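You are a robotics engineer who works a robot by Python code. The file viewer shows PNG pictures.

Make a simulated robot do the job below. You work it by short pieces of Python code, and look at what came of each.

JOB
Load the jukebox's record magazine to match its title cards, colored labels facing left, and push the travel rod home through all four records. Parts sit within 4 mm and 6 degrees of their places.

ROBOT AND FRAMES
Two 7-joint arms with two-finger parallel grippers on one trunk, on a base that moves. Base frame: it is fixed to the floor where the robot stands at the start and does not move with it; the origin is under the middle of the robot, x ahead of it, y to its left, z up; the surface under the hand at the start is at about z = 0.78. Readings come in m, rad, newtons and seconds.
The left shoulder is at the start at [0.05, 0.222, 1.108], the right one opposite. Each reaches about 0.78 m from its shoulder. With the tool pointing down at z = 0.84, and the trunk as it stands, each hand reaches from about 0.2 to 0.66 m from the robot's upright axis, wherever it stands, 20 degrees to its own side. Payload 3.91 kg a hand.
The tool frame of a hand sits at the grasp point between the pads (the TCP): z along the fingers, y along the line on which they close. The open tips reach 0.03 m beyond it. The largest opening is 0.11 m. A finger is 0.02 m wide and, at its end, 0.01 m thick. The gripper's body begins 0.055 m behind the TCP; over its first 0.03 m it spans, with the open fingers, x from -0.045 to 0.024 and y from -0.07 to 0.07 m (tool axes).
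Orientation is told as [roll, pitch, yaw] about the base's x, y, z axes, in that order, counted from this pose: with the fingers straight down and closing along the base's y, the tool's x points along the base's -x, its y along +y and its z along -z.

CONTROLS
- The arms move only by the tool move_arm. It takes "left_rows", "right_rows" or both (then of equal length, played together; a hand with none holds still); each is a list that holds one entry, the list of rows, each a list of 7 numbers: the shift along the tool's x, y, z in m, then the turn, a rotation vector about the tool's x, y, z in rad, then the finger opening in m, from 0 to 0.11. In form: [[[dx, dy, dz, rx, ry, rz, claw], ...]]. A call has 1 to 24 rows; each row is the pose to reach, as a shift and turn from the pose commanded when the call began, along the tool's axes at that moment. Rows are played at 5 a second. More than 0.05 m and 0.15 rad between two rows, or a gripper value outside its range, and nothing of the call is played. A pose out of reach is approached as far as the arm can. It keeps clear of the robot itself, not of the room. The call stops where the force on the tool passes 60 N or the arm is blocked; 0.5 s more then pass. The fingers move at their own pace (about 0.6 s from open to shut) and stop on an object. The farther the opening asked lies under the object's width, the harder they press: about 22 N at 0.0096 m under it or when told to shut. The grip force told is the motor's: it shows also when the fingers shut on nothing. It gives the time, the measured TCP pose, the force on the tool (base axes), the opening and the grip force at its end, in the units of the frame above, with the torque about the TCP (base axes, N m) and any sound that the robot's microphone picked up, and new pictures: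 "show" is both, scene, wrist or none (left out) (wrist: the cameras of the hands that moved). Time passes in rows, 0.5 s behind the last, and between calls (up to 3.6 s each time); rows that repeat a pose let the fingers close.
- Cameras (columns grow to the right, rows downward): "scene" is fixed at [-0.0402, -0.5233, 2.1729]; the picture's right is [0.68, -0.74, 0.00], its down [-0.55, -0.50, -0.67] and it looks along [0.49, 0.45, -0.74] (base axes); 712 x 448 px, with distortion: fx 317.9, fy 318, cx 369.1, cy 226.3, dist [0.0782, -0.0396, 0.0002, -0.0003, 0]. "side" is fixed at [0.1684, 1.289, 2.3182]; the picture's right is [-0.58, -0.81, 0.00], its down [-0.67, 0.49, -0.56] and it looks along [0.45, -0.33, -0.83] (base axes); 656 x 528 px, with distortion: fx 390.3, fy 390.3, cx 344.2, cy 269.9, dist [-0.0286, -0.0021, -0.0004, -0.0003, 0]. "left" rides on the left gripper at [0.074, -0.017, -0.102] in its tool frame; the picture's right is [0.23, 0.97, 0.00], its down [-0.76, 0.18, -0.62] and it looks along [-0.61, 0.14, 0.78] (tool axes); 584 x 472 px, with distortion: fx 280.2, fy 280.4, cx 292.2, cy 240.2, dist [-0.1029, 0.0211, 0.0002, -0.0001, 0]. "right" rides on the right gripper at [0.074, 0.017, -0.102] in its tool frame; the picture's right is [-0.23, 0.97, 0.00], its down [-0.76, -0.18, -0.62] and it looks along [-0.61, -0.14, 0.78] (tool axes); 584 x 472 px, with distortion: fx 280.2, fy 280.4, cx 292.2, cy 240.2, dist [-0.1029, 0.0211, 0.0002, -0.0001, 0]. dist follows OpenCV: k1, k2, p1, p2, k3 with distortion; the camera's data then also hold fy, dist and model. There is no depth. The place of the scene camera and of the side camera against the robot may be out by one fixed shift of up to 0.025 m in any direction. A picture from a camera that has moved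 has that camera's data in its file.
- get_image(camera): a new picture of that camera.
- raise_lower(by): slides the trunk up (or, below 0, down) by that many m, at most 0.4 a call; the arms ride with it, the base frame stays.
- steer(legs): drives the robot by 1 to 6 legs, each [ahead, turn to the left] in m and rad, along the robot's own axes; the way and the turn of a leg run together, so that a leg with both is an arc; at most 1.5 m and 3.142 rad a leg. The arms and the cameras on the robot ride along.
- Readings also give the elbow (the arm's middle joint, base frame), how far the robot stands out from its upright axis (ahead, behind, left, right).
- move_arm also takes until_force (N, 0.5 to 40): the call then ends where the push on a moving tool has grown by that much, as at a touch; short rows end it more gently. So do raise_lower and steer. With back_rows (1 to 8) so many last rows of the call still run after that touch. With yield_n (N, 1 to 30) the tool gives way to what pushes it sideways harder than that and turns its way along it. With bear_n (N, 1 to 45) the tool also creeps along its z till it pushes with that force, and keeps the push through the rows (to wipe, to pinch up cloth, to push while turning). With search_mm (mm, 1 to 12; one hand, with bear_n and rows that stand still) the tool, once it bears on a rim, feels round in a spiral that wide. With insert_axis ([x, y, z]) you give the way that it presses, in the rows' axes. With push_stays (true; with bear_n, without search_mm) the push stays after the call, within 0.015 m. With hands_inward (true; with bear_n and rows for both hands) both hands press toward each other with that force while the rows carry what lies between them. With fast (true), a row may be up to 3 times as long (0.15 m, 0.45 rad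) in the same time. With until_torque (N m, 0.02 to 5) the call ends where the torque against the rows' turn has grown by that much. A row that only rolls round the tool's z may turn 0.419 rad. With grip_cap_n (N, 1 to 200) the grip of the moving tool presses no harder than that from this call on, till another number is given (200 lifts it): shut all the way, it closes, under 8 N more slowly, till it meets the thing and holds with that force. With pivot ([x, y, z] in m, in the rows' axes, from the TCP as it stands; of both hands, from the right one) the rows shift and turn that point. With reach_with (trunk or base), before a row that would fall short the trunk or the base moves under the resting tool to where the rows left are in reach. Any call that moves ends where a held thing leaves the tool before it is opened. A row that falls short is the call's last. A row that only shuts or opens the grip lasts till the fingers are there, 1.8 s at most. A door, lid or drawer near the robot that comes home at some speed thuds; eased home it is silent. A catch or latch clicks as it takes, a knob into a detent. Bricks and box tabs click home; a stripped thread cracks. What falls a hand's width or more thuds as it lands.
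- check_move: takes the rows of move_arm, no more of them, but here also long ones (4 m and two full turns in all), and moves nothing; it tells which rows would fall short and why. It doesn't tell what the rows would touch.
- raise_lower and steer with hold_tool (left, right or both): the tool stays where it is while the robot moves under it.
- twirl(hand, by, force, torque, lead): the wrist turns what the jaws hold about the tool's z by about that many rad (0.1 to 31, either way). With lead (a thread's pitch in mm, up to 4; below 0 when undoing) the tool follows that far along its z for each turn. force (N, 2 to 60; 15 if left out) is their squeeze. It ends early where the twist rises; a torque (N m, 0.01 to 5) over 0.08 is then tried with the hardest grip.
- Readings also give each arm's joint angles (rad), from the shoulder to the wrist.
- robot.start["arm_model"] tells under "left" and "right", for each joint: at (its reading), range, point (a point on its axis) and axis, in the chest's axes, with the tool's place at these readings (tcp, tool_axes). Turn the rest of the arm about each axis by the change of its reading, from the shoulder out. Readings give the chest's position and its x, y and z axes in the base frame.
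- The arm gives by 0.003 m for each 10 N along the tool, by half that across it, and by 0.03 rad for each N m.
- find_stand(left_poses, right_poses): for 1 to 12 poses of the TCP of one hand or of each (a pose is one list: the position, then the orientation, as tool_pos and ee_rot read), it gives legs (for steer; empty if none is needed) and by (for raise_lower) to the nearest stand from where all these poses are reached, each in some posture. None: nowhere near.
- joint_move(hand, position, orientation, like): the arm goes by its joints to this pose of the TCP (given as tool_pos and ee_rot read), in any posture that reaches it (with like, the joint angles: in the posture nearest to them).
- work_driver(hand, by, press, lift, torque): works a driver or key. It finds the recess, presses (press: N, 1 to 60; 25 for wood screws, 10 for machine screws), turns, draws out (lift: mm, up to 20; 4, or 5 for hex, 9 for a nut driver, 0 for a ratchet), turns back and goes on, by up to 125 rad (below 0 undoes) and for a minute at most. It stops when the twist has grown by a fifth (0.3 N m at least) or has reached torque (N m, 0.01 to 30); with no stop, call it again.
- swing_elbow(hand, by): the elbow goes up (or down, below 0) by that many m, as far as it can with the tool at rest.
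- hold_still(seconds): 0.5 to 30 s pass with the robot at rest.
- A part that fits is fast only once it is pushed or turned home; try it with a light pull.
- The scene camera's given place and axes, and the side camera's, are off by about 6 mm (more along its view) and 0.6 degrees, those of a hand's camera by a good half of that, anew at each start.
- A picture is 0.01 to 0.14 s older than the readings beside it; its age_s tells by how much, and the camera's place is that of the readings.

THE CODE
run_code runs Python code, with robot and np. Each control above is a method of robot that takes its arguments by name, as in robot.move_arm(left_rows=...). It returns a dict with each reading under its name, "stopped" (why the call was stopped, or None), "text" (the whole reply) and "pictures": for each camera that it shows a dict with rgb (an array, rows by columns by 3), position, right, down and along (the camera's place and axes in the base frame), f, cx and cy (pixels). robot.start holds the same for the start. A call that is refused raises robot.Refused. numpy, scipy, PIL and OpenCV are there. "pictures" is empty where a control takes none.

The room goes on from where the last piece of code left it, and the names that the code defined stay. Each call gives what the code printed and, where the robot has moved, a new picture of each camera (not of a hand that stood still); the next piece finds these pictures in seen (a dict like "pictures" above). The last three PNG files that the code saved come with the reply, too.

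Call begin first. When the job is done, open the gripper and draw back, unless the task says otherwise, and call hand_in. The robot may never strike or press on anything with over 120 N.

Request:
begin()

```text
The code runs in /workdir/runs/start0.
clock: 0.0
left_tool_pos: [0.3972, 0.0699, 1.0769]
left_ee_rot: [0.0, 0.0, 0.0]
left_ft_force: [0.3, 0.4, -0.1]
left_wrist_torque: [-0.02, -0.02, 0.04]
left_finger_gap: 0.1099
left_grip_force: 0.0
left_joint angles: [1.806, 0.447, -1.33, 1.726, -1.295, 1.868, -1.794]
left_elbow: [0.3167, 0.3312, 1.1785]
right_tool_pos: [0.3734, -0.266, 1.1461]
right_ee_rot: [0.001, 0.0, 0.001]
right_ft_force: [-0.4, 0.7, 0.4]
right_wrist_torque: [0.01, 0.03, 0.01]
right_finger_gap: 0.11
right_grip_force: 0.0
right_joint angles: [-0.318, 2.351, 0.689, 1.789, -0.805, 1.609, -2.51]
right_elbow: [0.1327, -0.4259, 1.3099]
trunk travel left (down, up): [-0.35, 0.132]
robot x, y, heading: [-0.0011, 0.0043, 0.003]
stands out: [0.442, 0.293, 0.396, 0.5]
chest position: [-0.0005, -0.0007, 1.1087]
chest axes: [[1.0, 0.0, 0.0], [0.0, 1.0, 0.0], [0.0, 0.0, 1.0]]
at 0 s; pictures: scene, right, left, side
```

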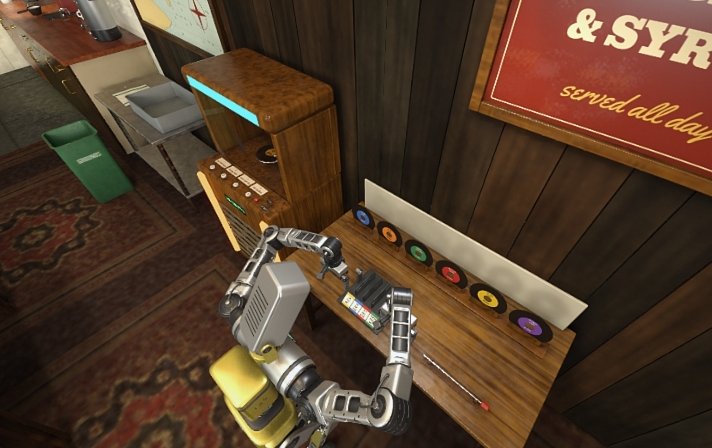

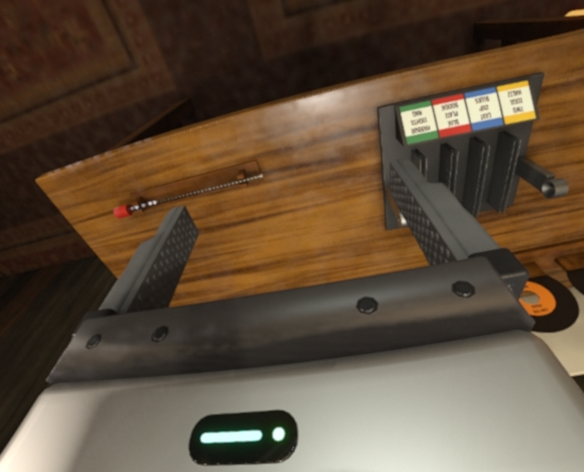

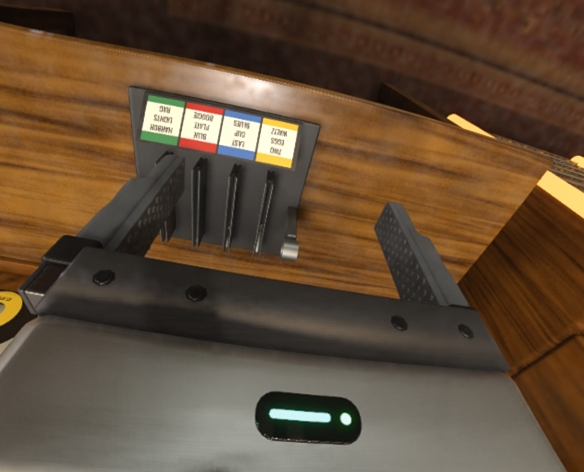

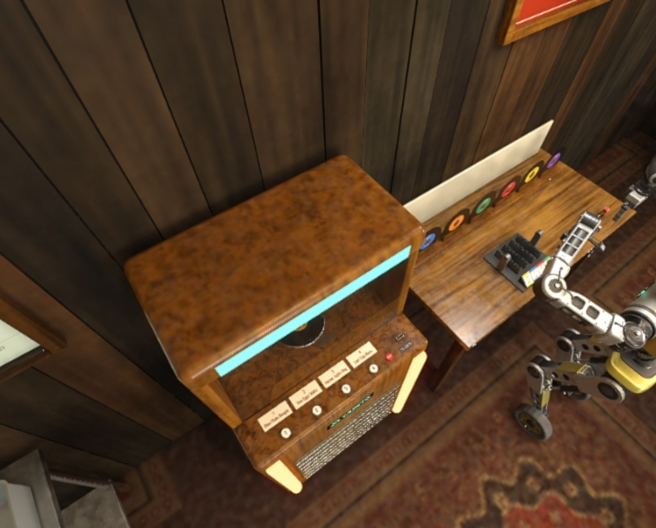

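```python
import numpy as np, cv2
from PIL import Image
print(robot.start.keys())
P=robot.start['pictures']
for k,v in P.items():
    print(k,{a:b for a,b in v.items() if a!='rgb'})
print(robot.start['arm_model'])
def crop(im,x0,y0,x1,y1,s,name):
    a=Image.fromarray(np.asarray(im)[y0:y1,x0:x1]).resize((int((x1-x0)*s),int((y1-y0)*s)),Image.LANCZOS); a.save(name)
crop(P['scene']['rgb'],300,170,600,448,4,'a.png')
crop(P['side']['rgb'],400,110,656,350,4,'b.png')
crop(P['left']['rgb'],100,60,360,300,4,'c.png')
```

```text
dict_keys(['stopped', 'text', 'clock', 'left_tool_pos', 'left_ee_rot', 'left_ft_force', 'left_wrist_torque', 'left_finger_gap', 'left_grip_force', 'left_joint angles', 'left_elbow', 'right_tool_pos', 'right_ee_rot', 'right_ft_force', 'right_wrist_torque', 'right_finger_gap', 'right_grip_force', 'right_joint angles', 'right_elbow', 'trunk travel left (down, up)', 'robot x, y, heading', 'stands out', 'chest position', 'chest axes', 'pictures', 'arm_model'])
scene {'position': array([-0.0402, -0.5233,  2.1729]), 'right': array([ 0.6777, -0.7354,  0.    ]), 'down': array([-0.5477, -0.5047, -0.6673]), 'along': array([ 0.4907,  0.4522, -0.7448]), 'f': 317.9, 'cx': 369.1, 'cy': 226.3, 'fy': 318.0, 'dist': array([ 0.0782, -0.0396,  0.0002, -0.0003,  0.    ]), 'model': 'radial', 'age_s': 0.125}
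right {'position': array([ 0.2987, -0.251 ,  1.2473]), 'right': array([2.275e-01, 9.737e-01, 6.000e-04]), 'down': array([ 0.7625, -0.1785,  0.6218]), 'along': array([ 0.6057, -0.141 , -0.7832]), 'f': 280.2, 'cx': 292.2, 'cy': 240.2, 'fy': 280.4, 'dist': array([-1.029e-01,  2.110e-02,  2.000e-04, -1.000e-04,  0.000e+00]), 'model': 'radial', 'age_s': 0.041}
left {'position': array([0.3224, 0.0526, 1.1799]), 'right': array([-2.261e-01,  9.741e-01, -4.000e-04]), 'down': array([0.7621, 0.1771, 0.6227]), 'along': array([ 0.6067,  0.1404, -0.7824]), 'f': 280.2, 'cx': 292.2, 'cy': 240.2, 'fy': 280.4, 'dist': array([-1.029e-01,  2.110e-02,  2.000e-04, -1.000e-04,  0.000e+00]), 'model': 'radial', 'age_s': 0.026}
side {'position': array([0.1684, 1.289 , 2.3182]), 'right': array([-0.5848, -0.8112,  0.    ]), 'down': array([-0.6732,  0.4854, -0.5578]), 'along': array([ 0.4525, -0.3262, -0.8299]), 'f': 390.3, 'cx': 344.2, 'cy': 269.9, 'fy': 390.3, 'dist': array([-0.0286, -0.0021, -0.0004, -0.0003,  0.    ]), 'model': 'radial', 'age_s': 0.125}
{'left': {'at': [1.80676, 0.44628, -1.32959, 1.72683, -1.29556, 1.8682, -1.79367], 'range': [[-1.15192, 2.96706], [-0.40143, 2.56563], [-2.56563, 2.56563], [0.03491, 2.51327], [-2.86234, 2.86234], [-2.00713, 2.00713], [-3.00197, 3.00197]], 'point': [[0.05, 0.1578, 0.0], [0.05, 0.2222, 0.0], [0.1283, 0.2608, 0.0188], [0.3181, 0.3332, 0.0694], [0.3559, 0.253, 0.1016], [0.3973, 0.0704, 0.1591], [0.3973, 0.0704, 0.1041]], 'axis': [[0.0, -1.0, 0.0], [-0.2338, 0.0, 0.9723], [-0.8771, -0.4316, -0.2109], [0.3272, -0.2155, -0.92], [-0.2111, 0.9324, -0.2935], [0.9753, 0.2208, -0.0002], [0.0001, 0.0005, 1.0]], 'slides': [False, False, False, False, False, False, False], 'tcp': [0.3973, 0.0703, -0.0309], 'tool_axes': [[-1.0, 0.0003, 0.0001], [0.0003, 1.0, -0.0005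], [-0.0001, -0.0005, -1.0]]}, 'right': {'at': [-0.31782, 2.35078, 0.68853, 1.78896, -0.80495, 1.60937, -2.50926], 'range': [[-1.15192, 2.96706], [-0.40143, 2.56563], [-2.56563, 2.56563], [0.03491, 2.51327], [-2.86234, 2.86234], [-2.00713, 2.00713], [-3.00197, 3.00197]], 'point': [[0.05, -0.1578, 0.0], [0.05, -0.2222, 0.0], [0.0696, -0.2857, 0.0596], [0.1329, -0.4249, 0.2026], [0.2153, -0.3824, 0.22], [0.3732, -0.2669, 0.2276], [0.3732, -0.2669, 0.1726]], 'axis': [[0.0, -1.0, 0.0], [-0.9499, 0.0, 0.3126], [0.2198, -0.7109, 0.6681], [-0.432, 0.5431, 0.72], [0.8064, 0.5901, 0.0387], [-0.5906, 0.807, -0.0003], [0.0003, -0.0001, -1.0]], 'slides': [False, False, False, False, False, False, False], 'tcp': [0.3733, -0.2669, 0.0376], 'tool_axes': [[-1.0, 0.0005, -0.0003], [0.0005, 1.0, -0.0001], [0.0003, -0.0001, -1.0]]}}
at 0 s; pictures: a.png, b.png, c.png
```

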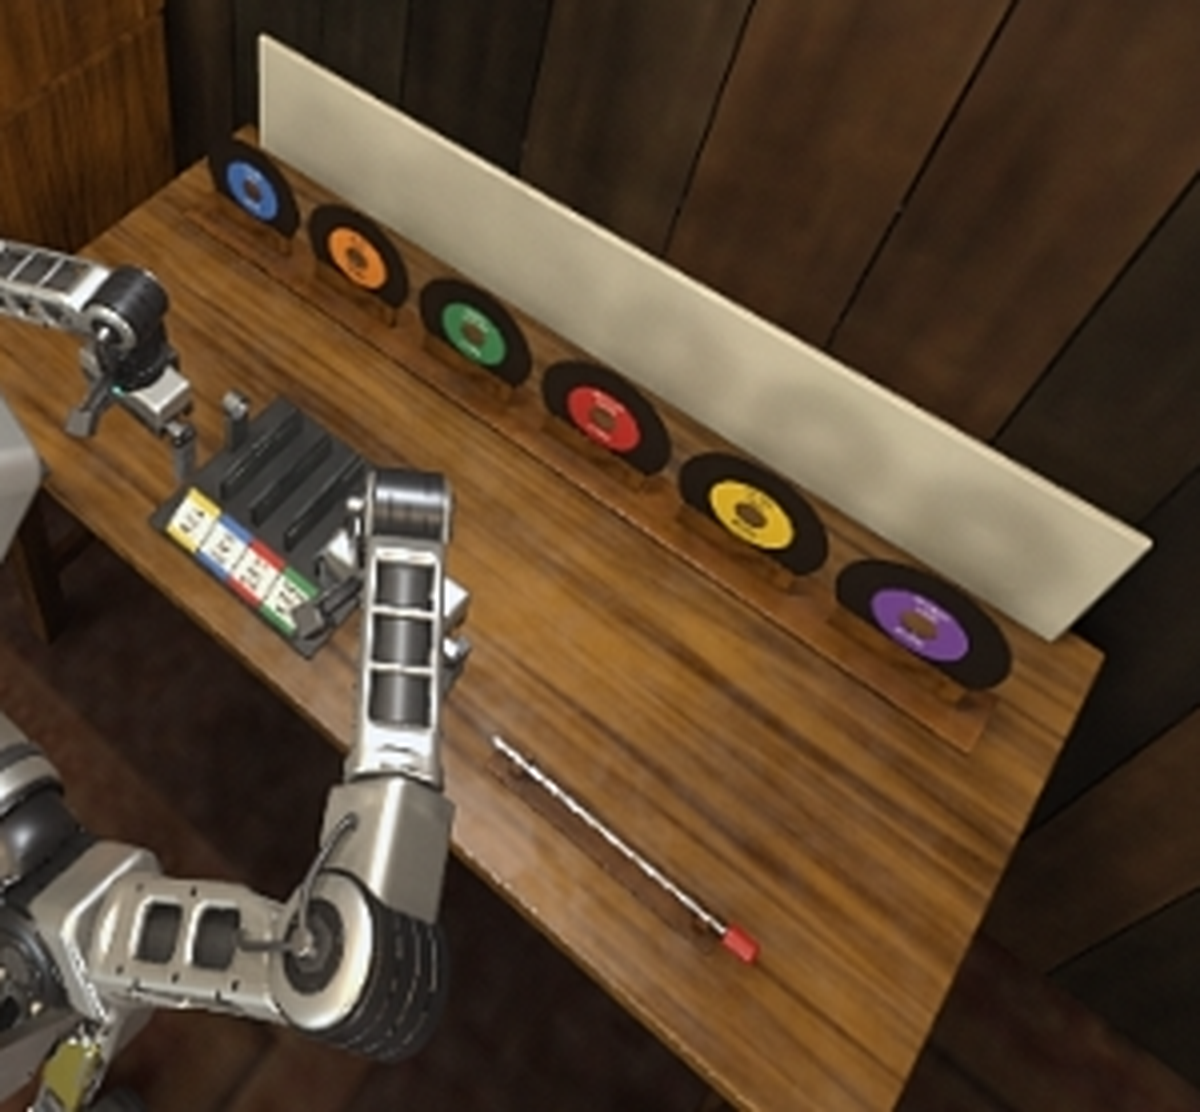

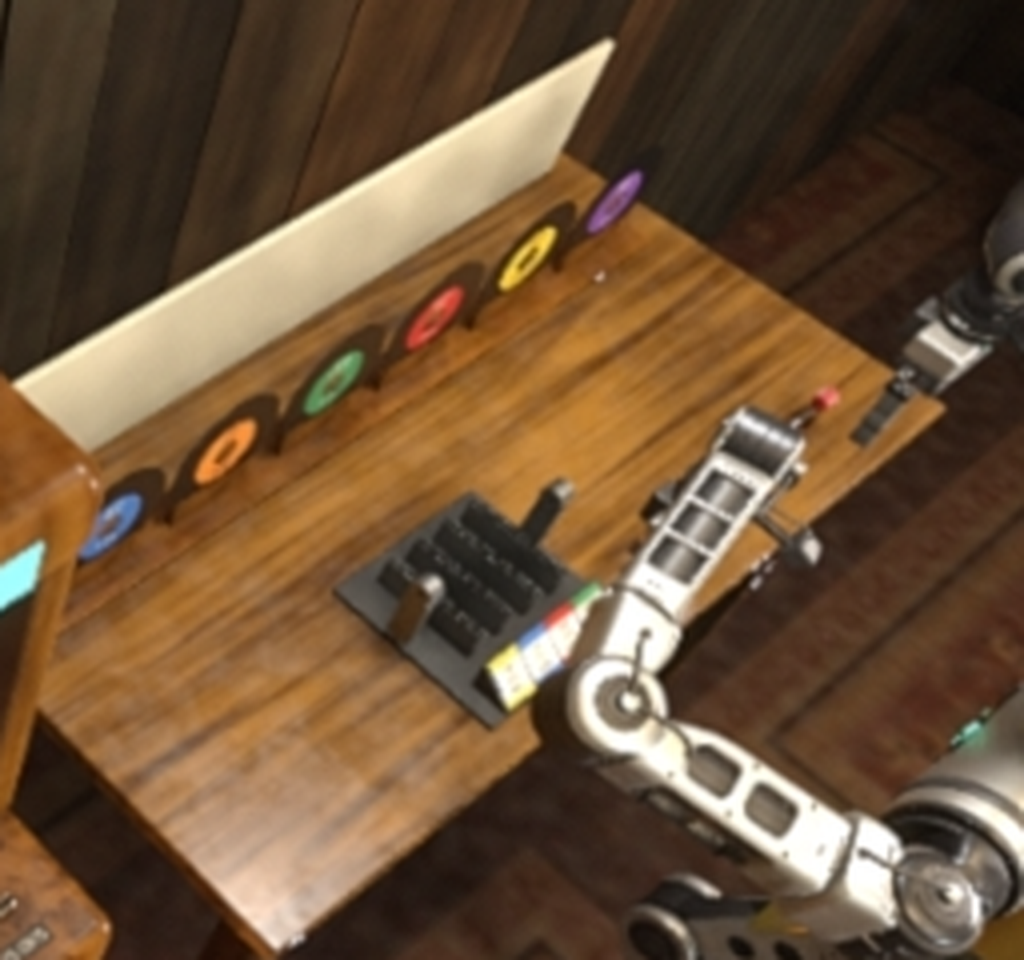

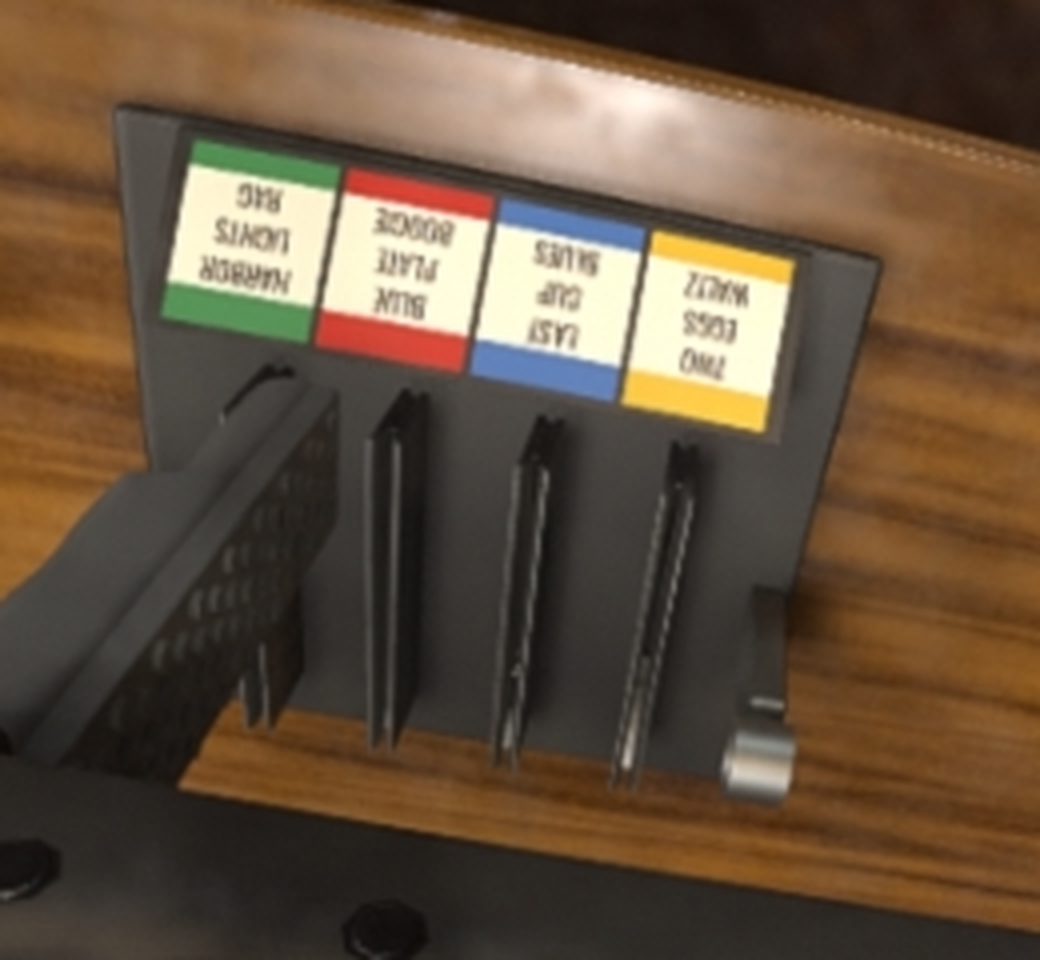

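```python
from scipy.spatial.transform import Rotation as Rot
from scipy.optimize import least_squares
R0=np.diag([-1.,1,-1])
def camK(c): return np.array([[c['f'],0,c['cx']],[0,c.get('fy',c['f']),c['cy']],[0,0,1.]])
def camR(c):
    R=np.array([c['right'],c['down'],c['along']],float)
    u,s,vt=np.linalg.svd(R); return u@vt
def ray(c,uv):
    p=cv2.undistortPointsIter(np.array([[uv]],float),camK(c),np.array(c['dist'],float),None,None,(cv2.TERM_CRITERIA_COUNT|cv2.TERM_CRITERIA_EPS,100,1e-10))[0,0]
    d=camR(c).T@np.array([p[0],p[1],1]); return np.array(c['position'],float),d/np.linalg.norm(d)
def proj(c,X):
    X=np.atleast_2d(np.array(X,float)); Xc=(X-np.array(c['position']))@camR(c).T
    uv,_=cv2.projectPoints(Xc,np.zeros(3),np.zeros(3),camK(c),np.array(c['dist'],float)); return uv[:,0]
def onplane(c,uv,v,ax=2):
    o,d=ray(c,uv); return o+d*(v-o[ax])/d[ax]
def tri(obs):
    A=np.zeros((3,3));b=np.zeros(3);rs=[]
    for c,uv in obs:
        o,d=ray(c,uv);M=np.eye(3)-np.outer(d,d);A+=M;b+=M@o;rs.append((o,M))
    X=np.linalg.solve(A,b); return X,[round(float(np.linalg.norm(M@(X-o))),4) for o,M in rs]
np.set_printoptions(precision=4,suppress=True,linewidth=150)
S=P['scene'];D=P['side'];L=P['left'];Rr=P['right']
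sa=lambda x,y:(300+x/4-.375,170+y/4-.375)
sb=lambda x,y:(400+x/4-.375,110+y/4-.375)
sc=lambda x,y:(100+x/4-.375,60+y/4-.375)
for n,a,b in [('blue',(253,190),(108,528)),('orange',(357,258),(226,452)),('green',(474,333),(334,383)),('red',(603,418),(434,318)),('yellow',(751,514),(528,259)),('purple',(920,626),(614,203)),('postL',(235,402),(430,586)),('knob',(741,943),(825,400)),('tablecorner',(1103,652),(565,153)),('board TR',(1152,542),(611,40))]:
    print(n,*tri([(S,sa(*a)),(D,sb(*b))]))
print('postL',tri([(S,sa(235,402)),(L,sc(760,765)),(Rr,(554,188))]))
print('postL',tri([(L,sc(760,765)),(Rr,(554,188))]))
print('plate corners',tri([(L,sc(118,106)),(Rr,(378,106))]),tri([(L,sc(882,260)),(Rr,(543,72))]))
print('knob',tri([(S,sa(741,943)),(Rr,(122,211))]))
print('tip',tri([(S,sa(495,740)),(Rr,(262,175))]))
```

```text
blue [0.842  0.329  0.8903] [0.0086, 0.0086]
orange [0.8421 0.1393 0.8953] [0.0088, 0.0088]
green [ 0.8446 -0.0494  0.897 ] [0.0076, 0.0076]
red [ 0.8463 -0.2368  0.8988] [0.0082, 0.0082]
yellow [ 0.848  -0.4248  0.8996] [0.0068, 0.0068]
purple [ 0.8513 -0.6136  0.8979] [0.0074, 0.0074]
postL [0.5645 0.0964 0.9015] [0.0074, 0.0074]
knob [ 0.4863 -0.628   0.8247] [0.0035, 0.0035]
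tablecorner [ 1.015  -0.7734  0.8061] [0.0024, 0.0024]
board TR [ 1.0075 -0.7306  1.0158] [0.0079, 0.0079]
postL (array([0.5677, 0.1047, 0.8856]), [0.0036, 0.0021, 0.0025])
postL (array([0.5724, 0.1068, 0.8827]), [0.0001, 0.0001])
plate corners (array([ 0.4254, -0.1428,  0.786 ]), [0.0002, 0.0002]) (array([0.4219, 0.1147, 0.787 ]), [0.0003, 0.0003])
knob (array([ 0.4906, -0.6284,  0.8108]), [0.0024, 0.0024])
tip (array([ 0.4888, -0.3498,  0.8002]), [0.0033, 0.0033])
at 0 s; pictures: none, as the robot has not moved
```

```python
crop(P['side']['rgb'],480,240,656,460,4,'a.png')
crop(P['scene']['rgb'],170,200,460,448,3.5,'b.png')
for y in [0.33,-0.05,-0.237,-0.425]:
    for hand in ['left','right']:
        for yaw in [np.pi/2,-np.pi/2]:
            r=robot.find_stand(**{hand+'_poses':[[0.85,y,0.955,0,0,yaw],[0.85,y,1.05,0,0,yaw]]})
            print(y,hand,round(yaw,2),r['text'])
print(onplane(S,sa(0,455),0.78),onplane(S,sa(700,1090),0.78),onplane(S,sa(1103,652),0.78),onplane(S,sa(245,128),0.78))
print(onplane(L,(555,140),0.78),onplane(L,(300,85),0.78),onplane(Rr,(37,179),0.78),onplane(Rr,(300,92),0.78))
```

```text
0.33 left 1.57 legs: [[0.0, 0.983], [0.2704, 0.0], [0.0, -2.03]]
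by: 0.0
0.33 left -1.57 legs: [[0.0, 0.983], [0.2704, 0.0], [0.0, -2.03]]
by: 0.0
0.33 right 1.57 legs: [[0.0, 0.983], [0.2704, 0.0], [0.0, 0.588]]
by: 0.1
0.33 right -1.57 legs: [[0.0, 0.983], [0.2704, 0.0], [0.0, 0.588]]
by: 0.1
-0.05 left 1.57 legs: [[0.0, -0.464], [0.1677, 0.0], [0.0, -0.583]]
by: 0.0
-0.05 left -1.57 legs: [[0.0, -0.464], [0.1677, 0.0], [0.0, -0.583]]
by: 0.0
-0.05 right 1.57 legs: [[0.15, 0.0], [0.0, 1.047]]
by: 0.0
-0.05 right -1.57 legs: [[0.15, 0.0], [0.0, 1.047]]
by: 0.0
-0.237 left 1.57 legs: [[0.0, -0.785], [0.2121, 0.0], [0.0, -0.785]]
by: 0.1
-0.237 left -1.57 legs: [[0.0, -0.785], [0.2121, 0.0], [0.0, -0.785]]
by: 0.1
-0.237 right 1.57 legs: [[0.0, -0.785], [0.2121, 0.0], [0.0, 1.833]]
by: 0.0
-0.237 right -1.57 legs: [[0.0, -0.785], [0.2121, 0.0], [0.0, 1.833]]
by: 0.0
-0.425 left 1.57 legs: [[0.0, -1.19], [0.4039, 0.0], [0.0, -0.38]]
by: 0.1
-0.425 left -1.57 legs: [[0.0, -1.19], [0.4039, 0.0], [0.0, -0.38]]
by: 0.1
-0.425 right 1.57 legs: [[0.0, -1.107], [0.3354, 0.0], [0.0, 2.154]]
by: 0.0
-0.425 right -1.57 legs: [[0.0, -1.107], [0.3354, 0.0], [0.0, 2.154]]
by: 0.0
[0.3562 0.3182 0.78  ] [ 0.3697 -0.661   0.78  ] [ 1.0321 -0.7776  0.78  ] [0.9962 0.5025 0.78  ]
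[0.3501 0.4724 0.78  ] [0.3802 0.0762 0.78  ] [ 0.3977 -0.7859  0.78  ] [ 0.3808 -0.2576  0.78  ]
at 0 s; pictures: scene, side, a.png, b.png
```

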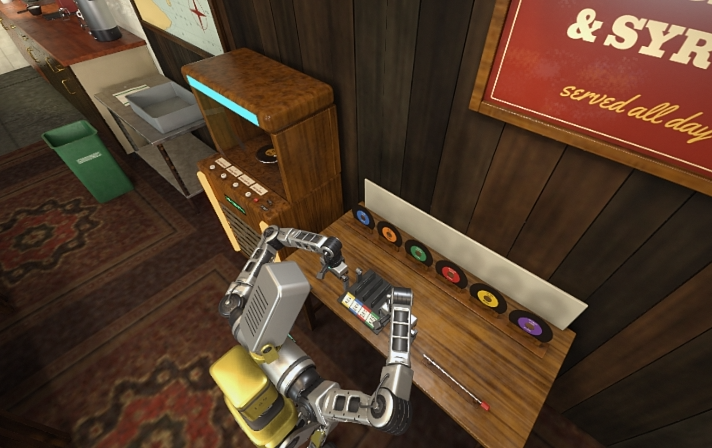

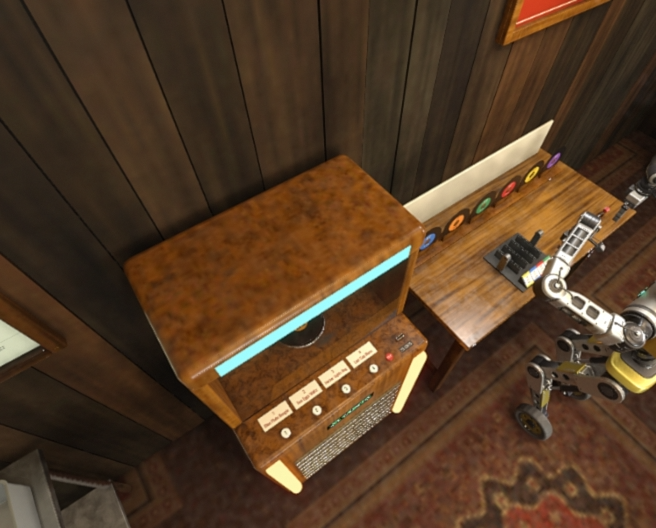

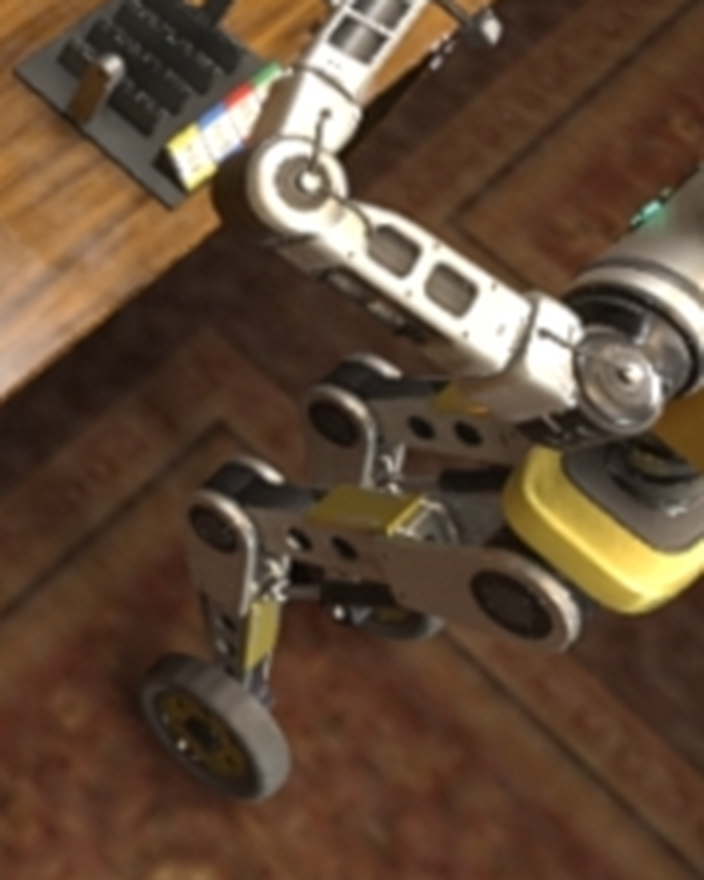

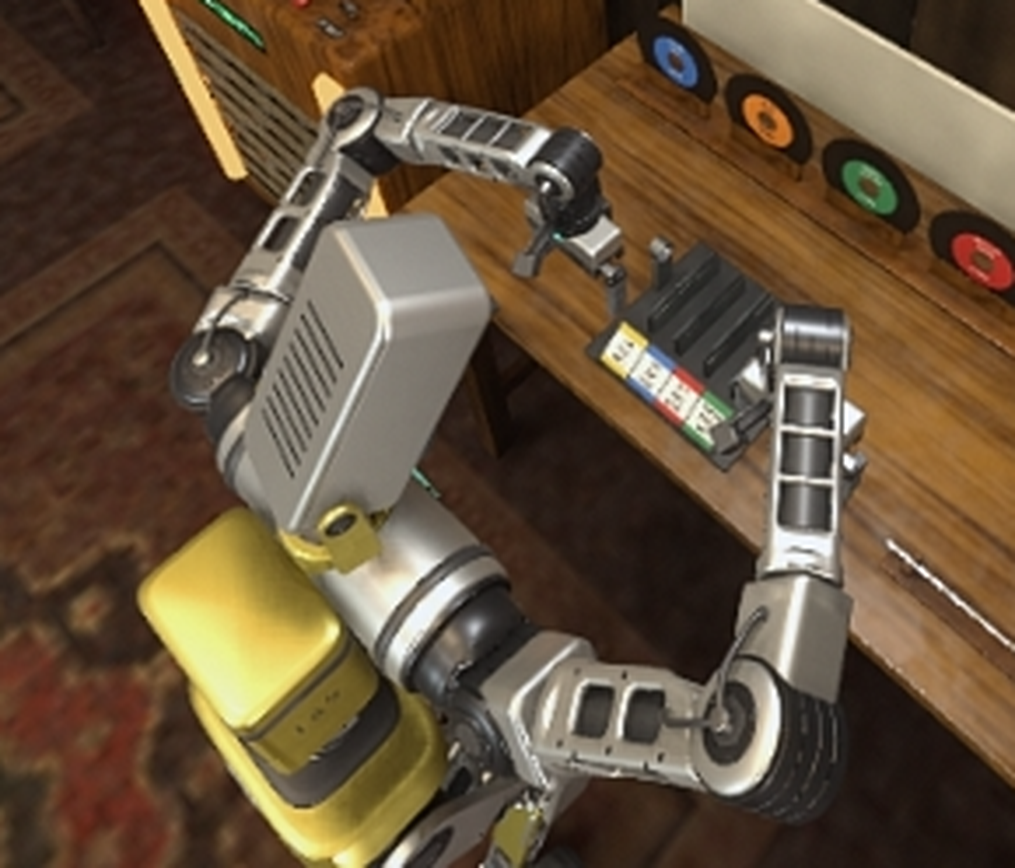

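```python
for y in [0.15,0.2,0.25]:
    print(y,'wheel',onplane(D,(530,424),y,1),'knee',onplane(D,(533.75,370),y,1),'hip',onplane(D,(607.5,390),y,1),'pelvis front',onplane(D,(607,360),y-0.1,1))
print('table leg foot',onplane(D,(433,390),0.0),onplane(S,(170+500/3.5,200+455/3.5),0.0))
ST={'r':robot.start}
def upd(r):
    if 'left_tool_pos' in r: ST['r']=r
    return r
def rpy2R(e): return Rot.from_euler('xyz',e).as_matrix()@R0
def R2rpy(R): return Rot.from_matrix(R@R0.T).as_euler('xyz')
def pose(h):
    r=ST['r']; return np.array(r[h+'_tool_pos'],float),rpy2R(r[h+'_ee_rot'])
GAP={'left':0.11,'right':0.11}
def mkrows(h,p,R,gap=None,step=0.04,astep=0.12,n=None,extra=0,frm=None):
    p0,Rc=pose(h) if frm is None else frm
    g=GAP[h] if gap is None else gap
    d=Rc.T@(np.array(p)-p0); rv=Rot.from_matrix(Rc.T@R).as_rotvec()
    if n is None: n=max(1,int(np.ceil(max(np.linalg.norm(d)/step,np.linalg.norm(rv)/astep))))
    rows=[[*map(float,d*(i/n)),*map(float,rv*(i/n)),float(g)] for i in range(1,n+1)]
    return rows+[rows[-1]]*extra
def brief(r,h=None):
    hs=[h] if h else ['left','right']
    for k in hs:
        print(k,'pos',np.array(r[k+'_tool_pos']),'rpy',np.array(r[k+'_ee_rot']),'F',r[k+'_ft_force'],'T',r[k+'_wrist_torque'],'gap',r[k+'_finger_gap'],'gf',r[k+'_grip_force'],'q',r[k+'_joint angles'],'elb',r[k+'_elbow'])
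    print('   stopped:',r['stopped'],'| base',r['robot x, y, heading'],'chest',r['chest position'],'t',r['clock'], {k:v for k,v in r.items() if 'sound' in k or 'heard' in k})
def go(h,p,e=None,gap=None,step=0.04,astep=0.12,extra=0,quiet=False,**kw):
    R=pose(h)[1] if e is None else (np.array(e) if np.shape(e)==(3,3) else rpy2R(e))
    if gap is not None: GAP[h]=gap
    while True:
        rows=mkrows(h,p,R,step=step,astep=astep,extra=extra)
        last=len(rows)<=24
        r=upd(robot.move_arm(**{h+'_rows':[rows[:24] if last else rows[:20]]},**kw))
        if last or r['stopped']: break
    if not quiet or r['stopped']: brief(r,h)
    return r
def chk(h,p,e):
    R=np.array(e) if np.shape(e)==(3,3) else rpy2R(e)
    rows=mkrows(h,p,R,n=8)
    return robot.check_move(**{h+'_rows':[rows]})['text']
print(chk('left',[0.5,0.0,1.0],[0,0,0]))
print(chk('left',[0.6,0.1,1.05],[0,-0.7,0]))
```

```text
0.15 wheel [-0.0462  0.15    0.0255] knee [0.1519 0.15   0.463 ] hip [-0.0812  0.15    0.7531] pelvis front [-0.0026  0.05    0.7669]
0.2 wheel [-0.0368  0.2     0.1262] knee [0.1526 0.2    0.5444] hip [-0.0702  0.2     0.8218] pelvis front [0.0043 0.1    0.8295]
0.25 wheel [-0.0274  0.25    0.2268] knee [0.1533 0.25   0.6259] hip [-0.0593  0.25    0.8905] pelvis front [0.0112 0.15   0.8921]
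table leg foot [0.4242 0.4528 0.    ] [0.4016 0.4227 0.    ]
every row is in reach
every row is in reach
at 0 s; pictures: scene, side
```

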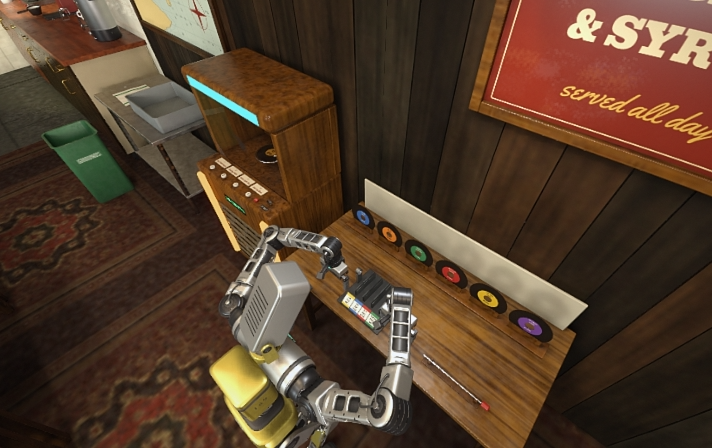

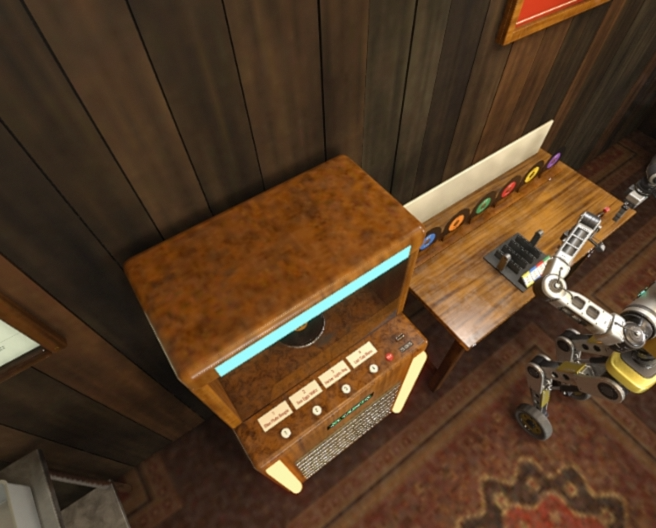

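```python
PICS={}
def snap(h,name,cam=None):
    r=robot.get_image(camera=cam or h)
    c=dict(r['pictures'][cam or h]); 
    upd(r)
    p,R=pose(h); c['tp']=p;c['tR']=R;c['hand']=cam or h;c['base']=ST['r']['robot x, y, heading']
    PICS[name]=c; Image.fromarray(np.asarray(c['rgb'])).save('/tmp/'+name+'.png'); return c
def big(c,name,box=None,s=2,gamma=1.0):
    im=np.asarray(c['rgb']); 
    if gamma!=1: im=(255*(im/255.)**gamma).astype(np.uint8)
    if box is None: box=(0,0,im.shape[1],im.shape[0])
    crop(im,*box,s,name)
go('left',[0.55,0.0,1.0],[0,0,0],extra=2)
r=robot.get_image(camera='left'); print(r.keys())
c=snap('left','m1'); big(c,'a.png',(0,0,584,330),2.5,0.7)
```

```text
left pos [0.5504 0.0013 1.001 ] rpy [0.    0.002 0.   ] F [0.4, 0.6, -0.8] T [-0.01, 0.02, -0.03] gap 0.1099 gf 0.1 q [1.733, -0.012, -1.573, 0.813, -1.449, 1.682, -2.311] elb [0.3422, 0.1962, 1.1588]
   stopped: None | base [-0.0011, 0.0043, 0.003] chest [-0.0006, -0.0004, 1.1091] t 1.6 {}
dict_keys(['stopped', 'text', 'taken', 'pictures'])
at 2 s; pictures: scene, left, side, m1.png, a.png
```

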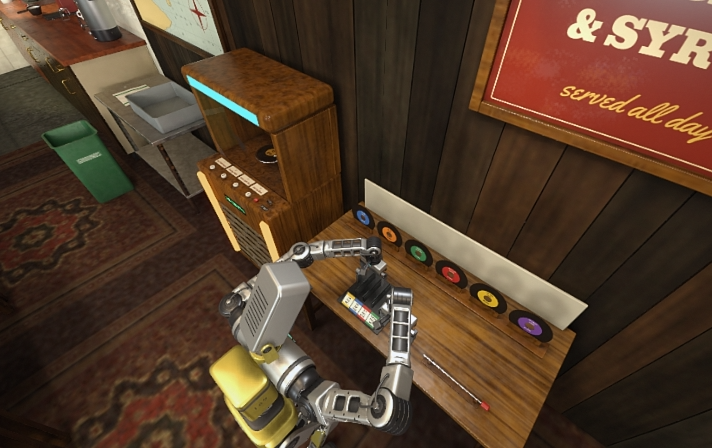

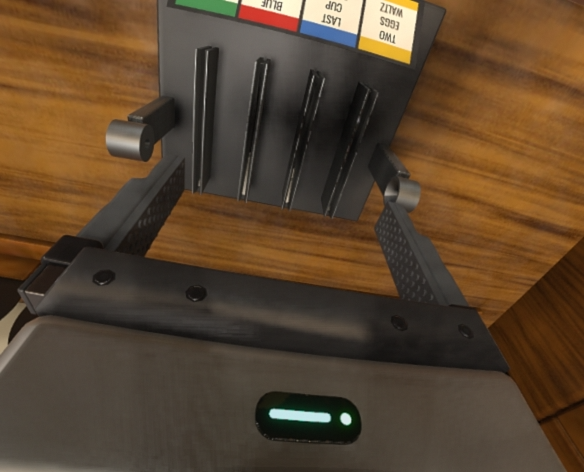

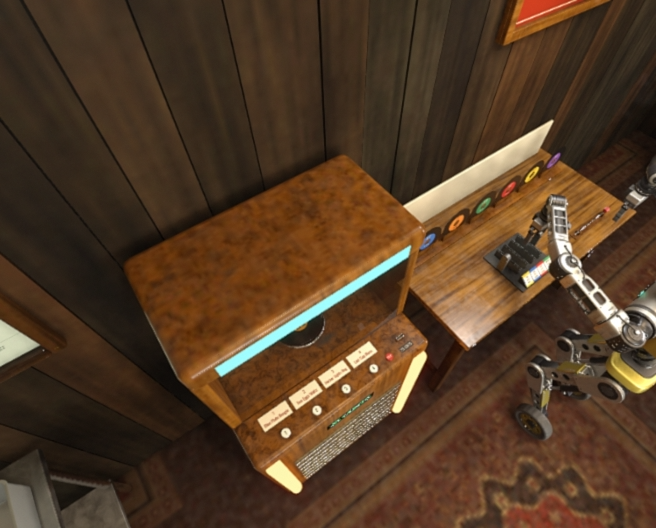

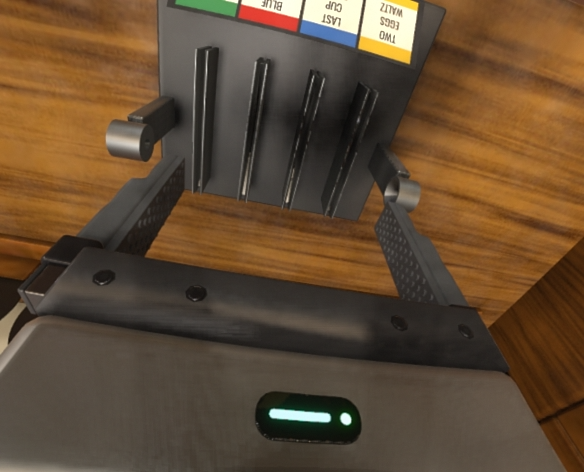

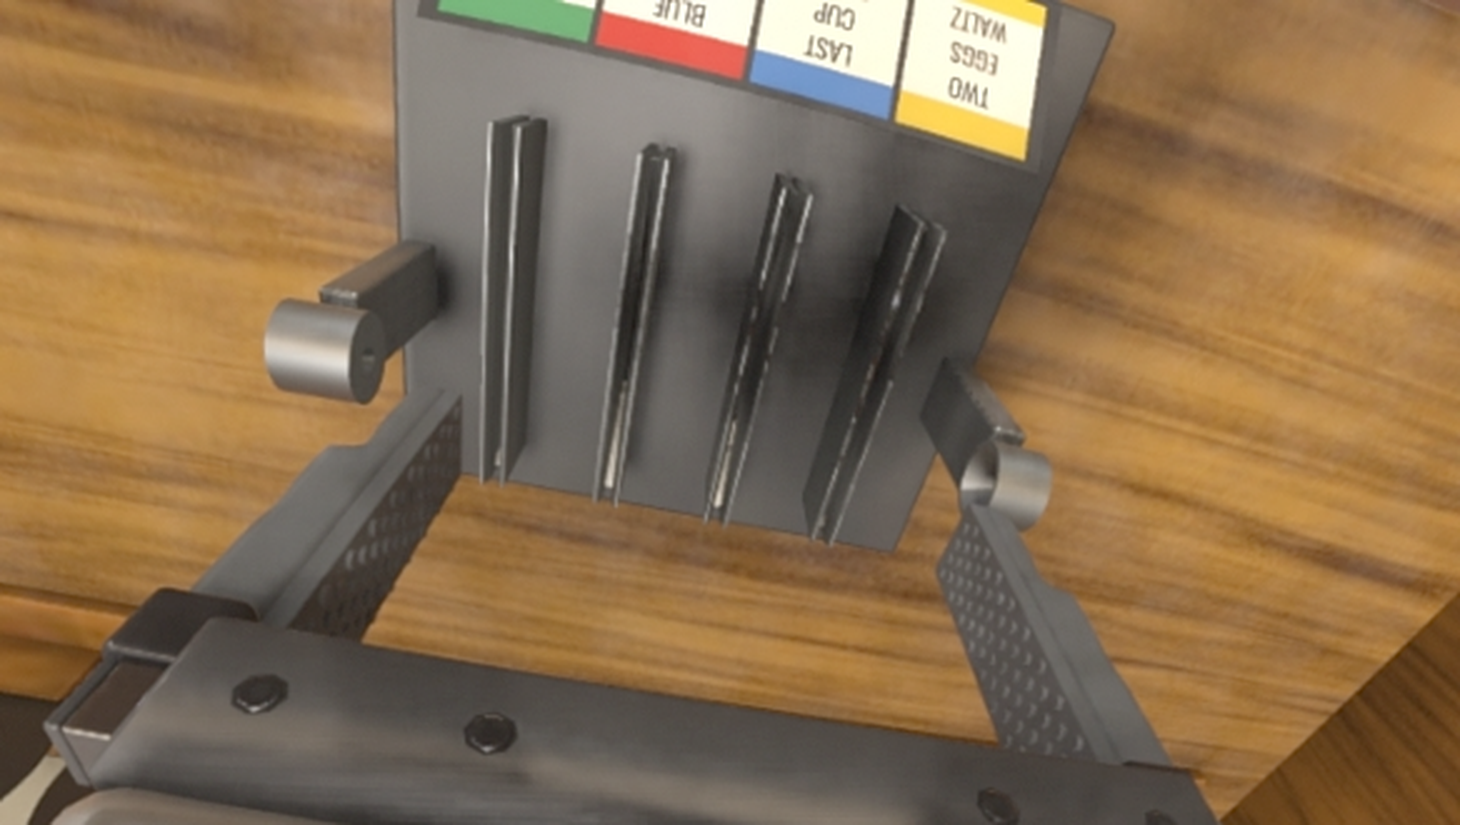

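```python
def snap(h,name,cam=None):
    r=robot.get_image(camera=cam or h)
    c=dict(r['pictures'][cam or h])
    p,R=pose(h); c['tp']=p;c['tR']=R;c['hand']=cam or h;c['base']=ST['r']['robot x, y, heading']
    PICS[name]=c; return c
def bigr(c,name,box=None,s=2,gamma=1.0):
    im=np.asarray(c['rgb'])
    if gamma!=1: im=(255*(im/255.)**gamma).astype(np.uint8)
    if box is None: box=(0,0,im.shape[1],im.shape[0])
    x0,y0,x1,y1=box
    Image.fromarray(im[y0:y1,x0:x1]).resize((int((x1-x0)*s),int((y1-y0)*s)),Image.LANCZOS).rotate(180).save(name)
print(chk('left',[0.68,0.25,1.02],[0,-0.75,0]))
go('left',[0.68,0.25,1.02],[0,-0.75,0],extra=2)
c=snap('left','r1'); bigr(c,'a.png',(0,0,584,330),2.5,0.8)
go('left',[0.68,-0.03,1.02],[0,-0.75,-0.2],extra=2)
c=snap('left','r2'); bigr(c,'b.png',(0,0,584,330),2.5,0.8)
```

```text
every row is in reach
left pos [0.68   0.2496 1.019 ] rpy [-0.004 -0.751 -0.002] F [-0.3, -0.3, -0.5] T [-0.01, 0.01, 0.0] gap 0.1099 gf 0.0 q [1.737, 0.649, -1.676, 1.211, -1.887, 0.986, -2.463] elb [0.298, 0.3852, 1.1448]
   stopped: None | base [-0.0011, 0.0043, 0.003] chest [-0.0001, 0.0001, 1.1042] t 3.8 {}
left pos [ 0.6792 -0.0303  1.0203] rpy [ 0.    -0.747 -0.194] F [-0.4, 0.1, 0.2] T [-0.01, -0.01, 0.01] gap 0.1099 gf 0.0 q [1.71, -0.035, -1.646, 0.792, -1.904, 1.028, -2.381] elb [0.3453, 0.1923, 1.146]
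   stopped: None | base [-0.0011, 0.0043, 0.003] chest [-0.0001, 0.0004, 1.1041] t 5.7 {}
at 6 s; pictures: scene, left, side, a.png, b.png
```

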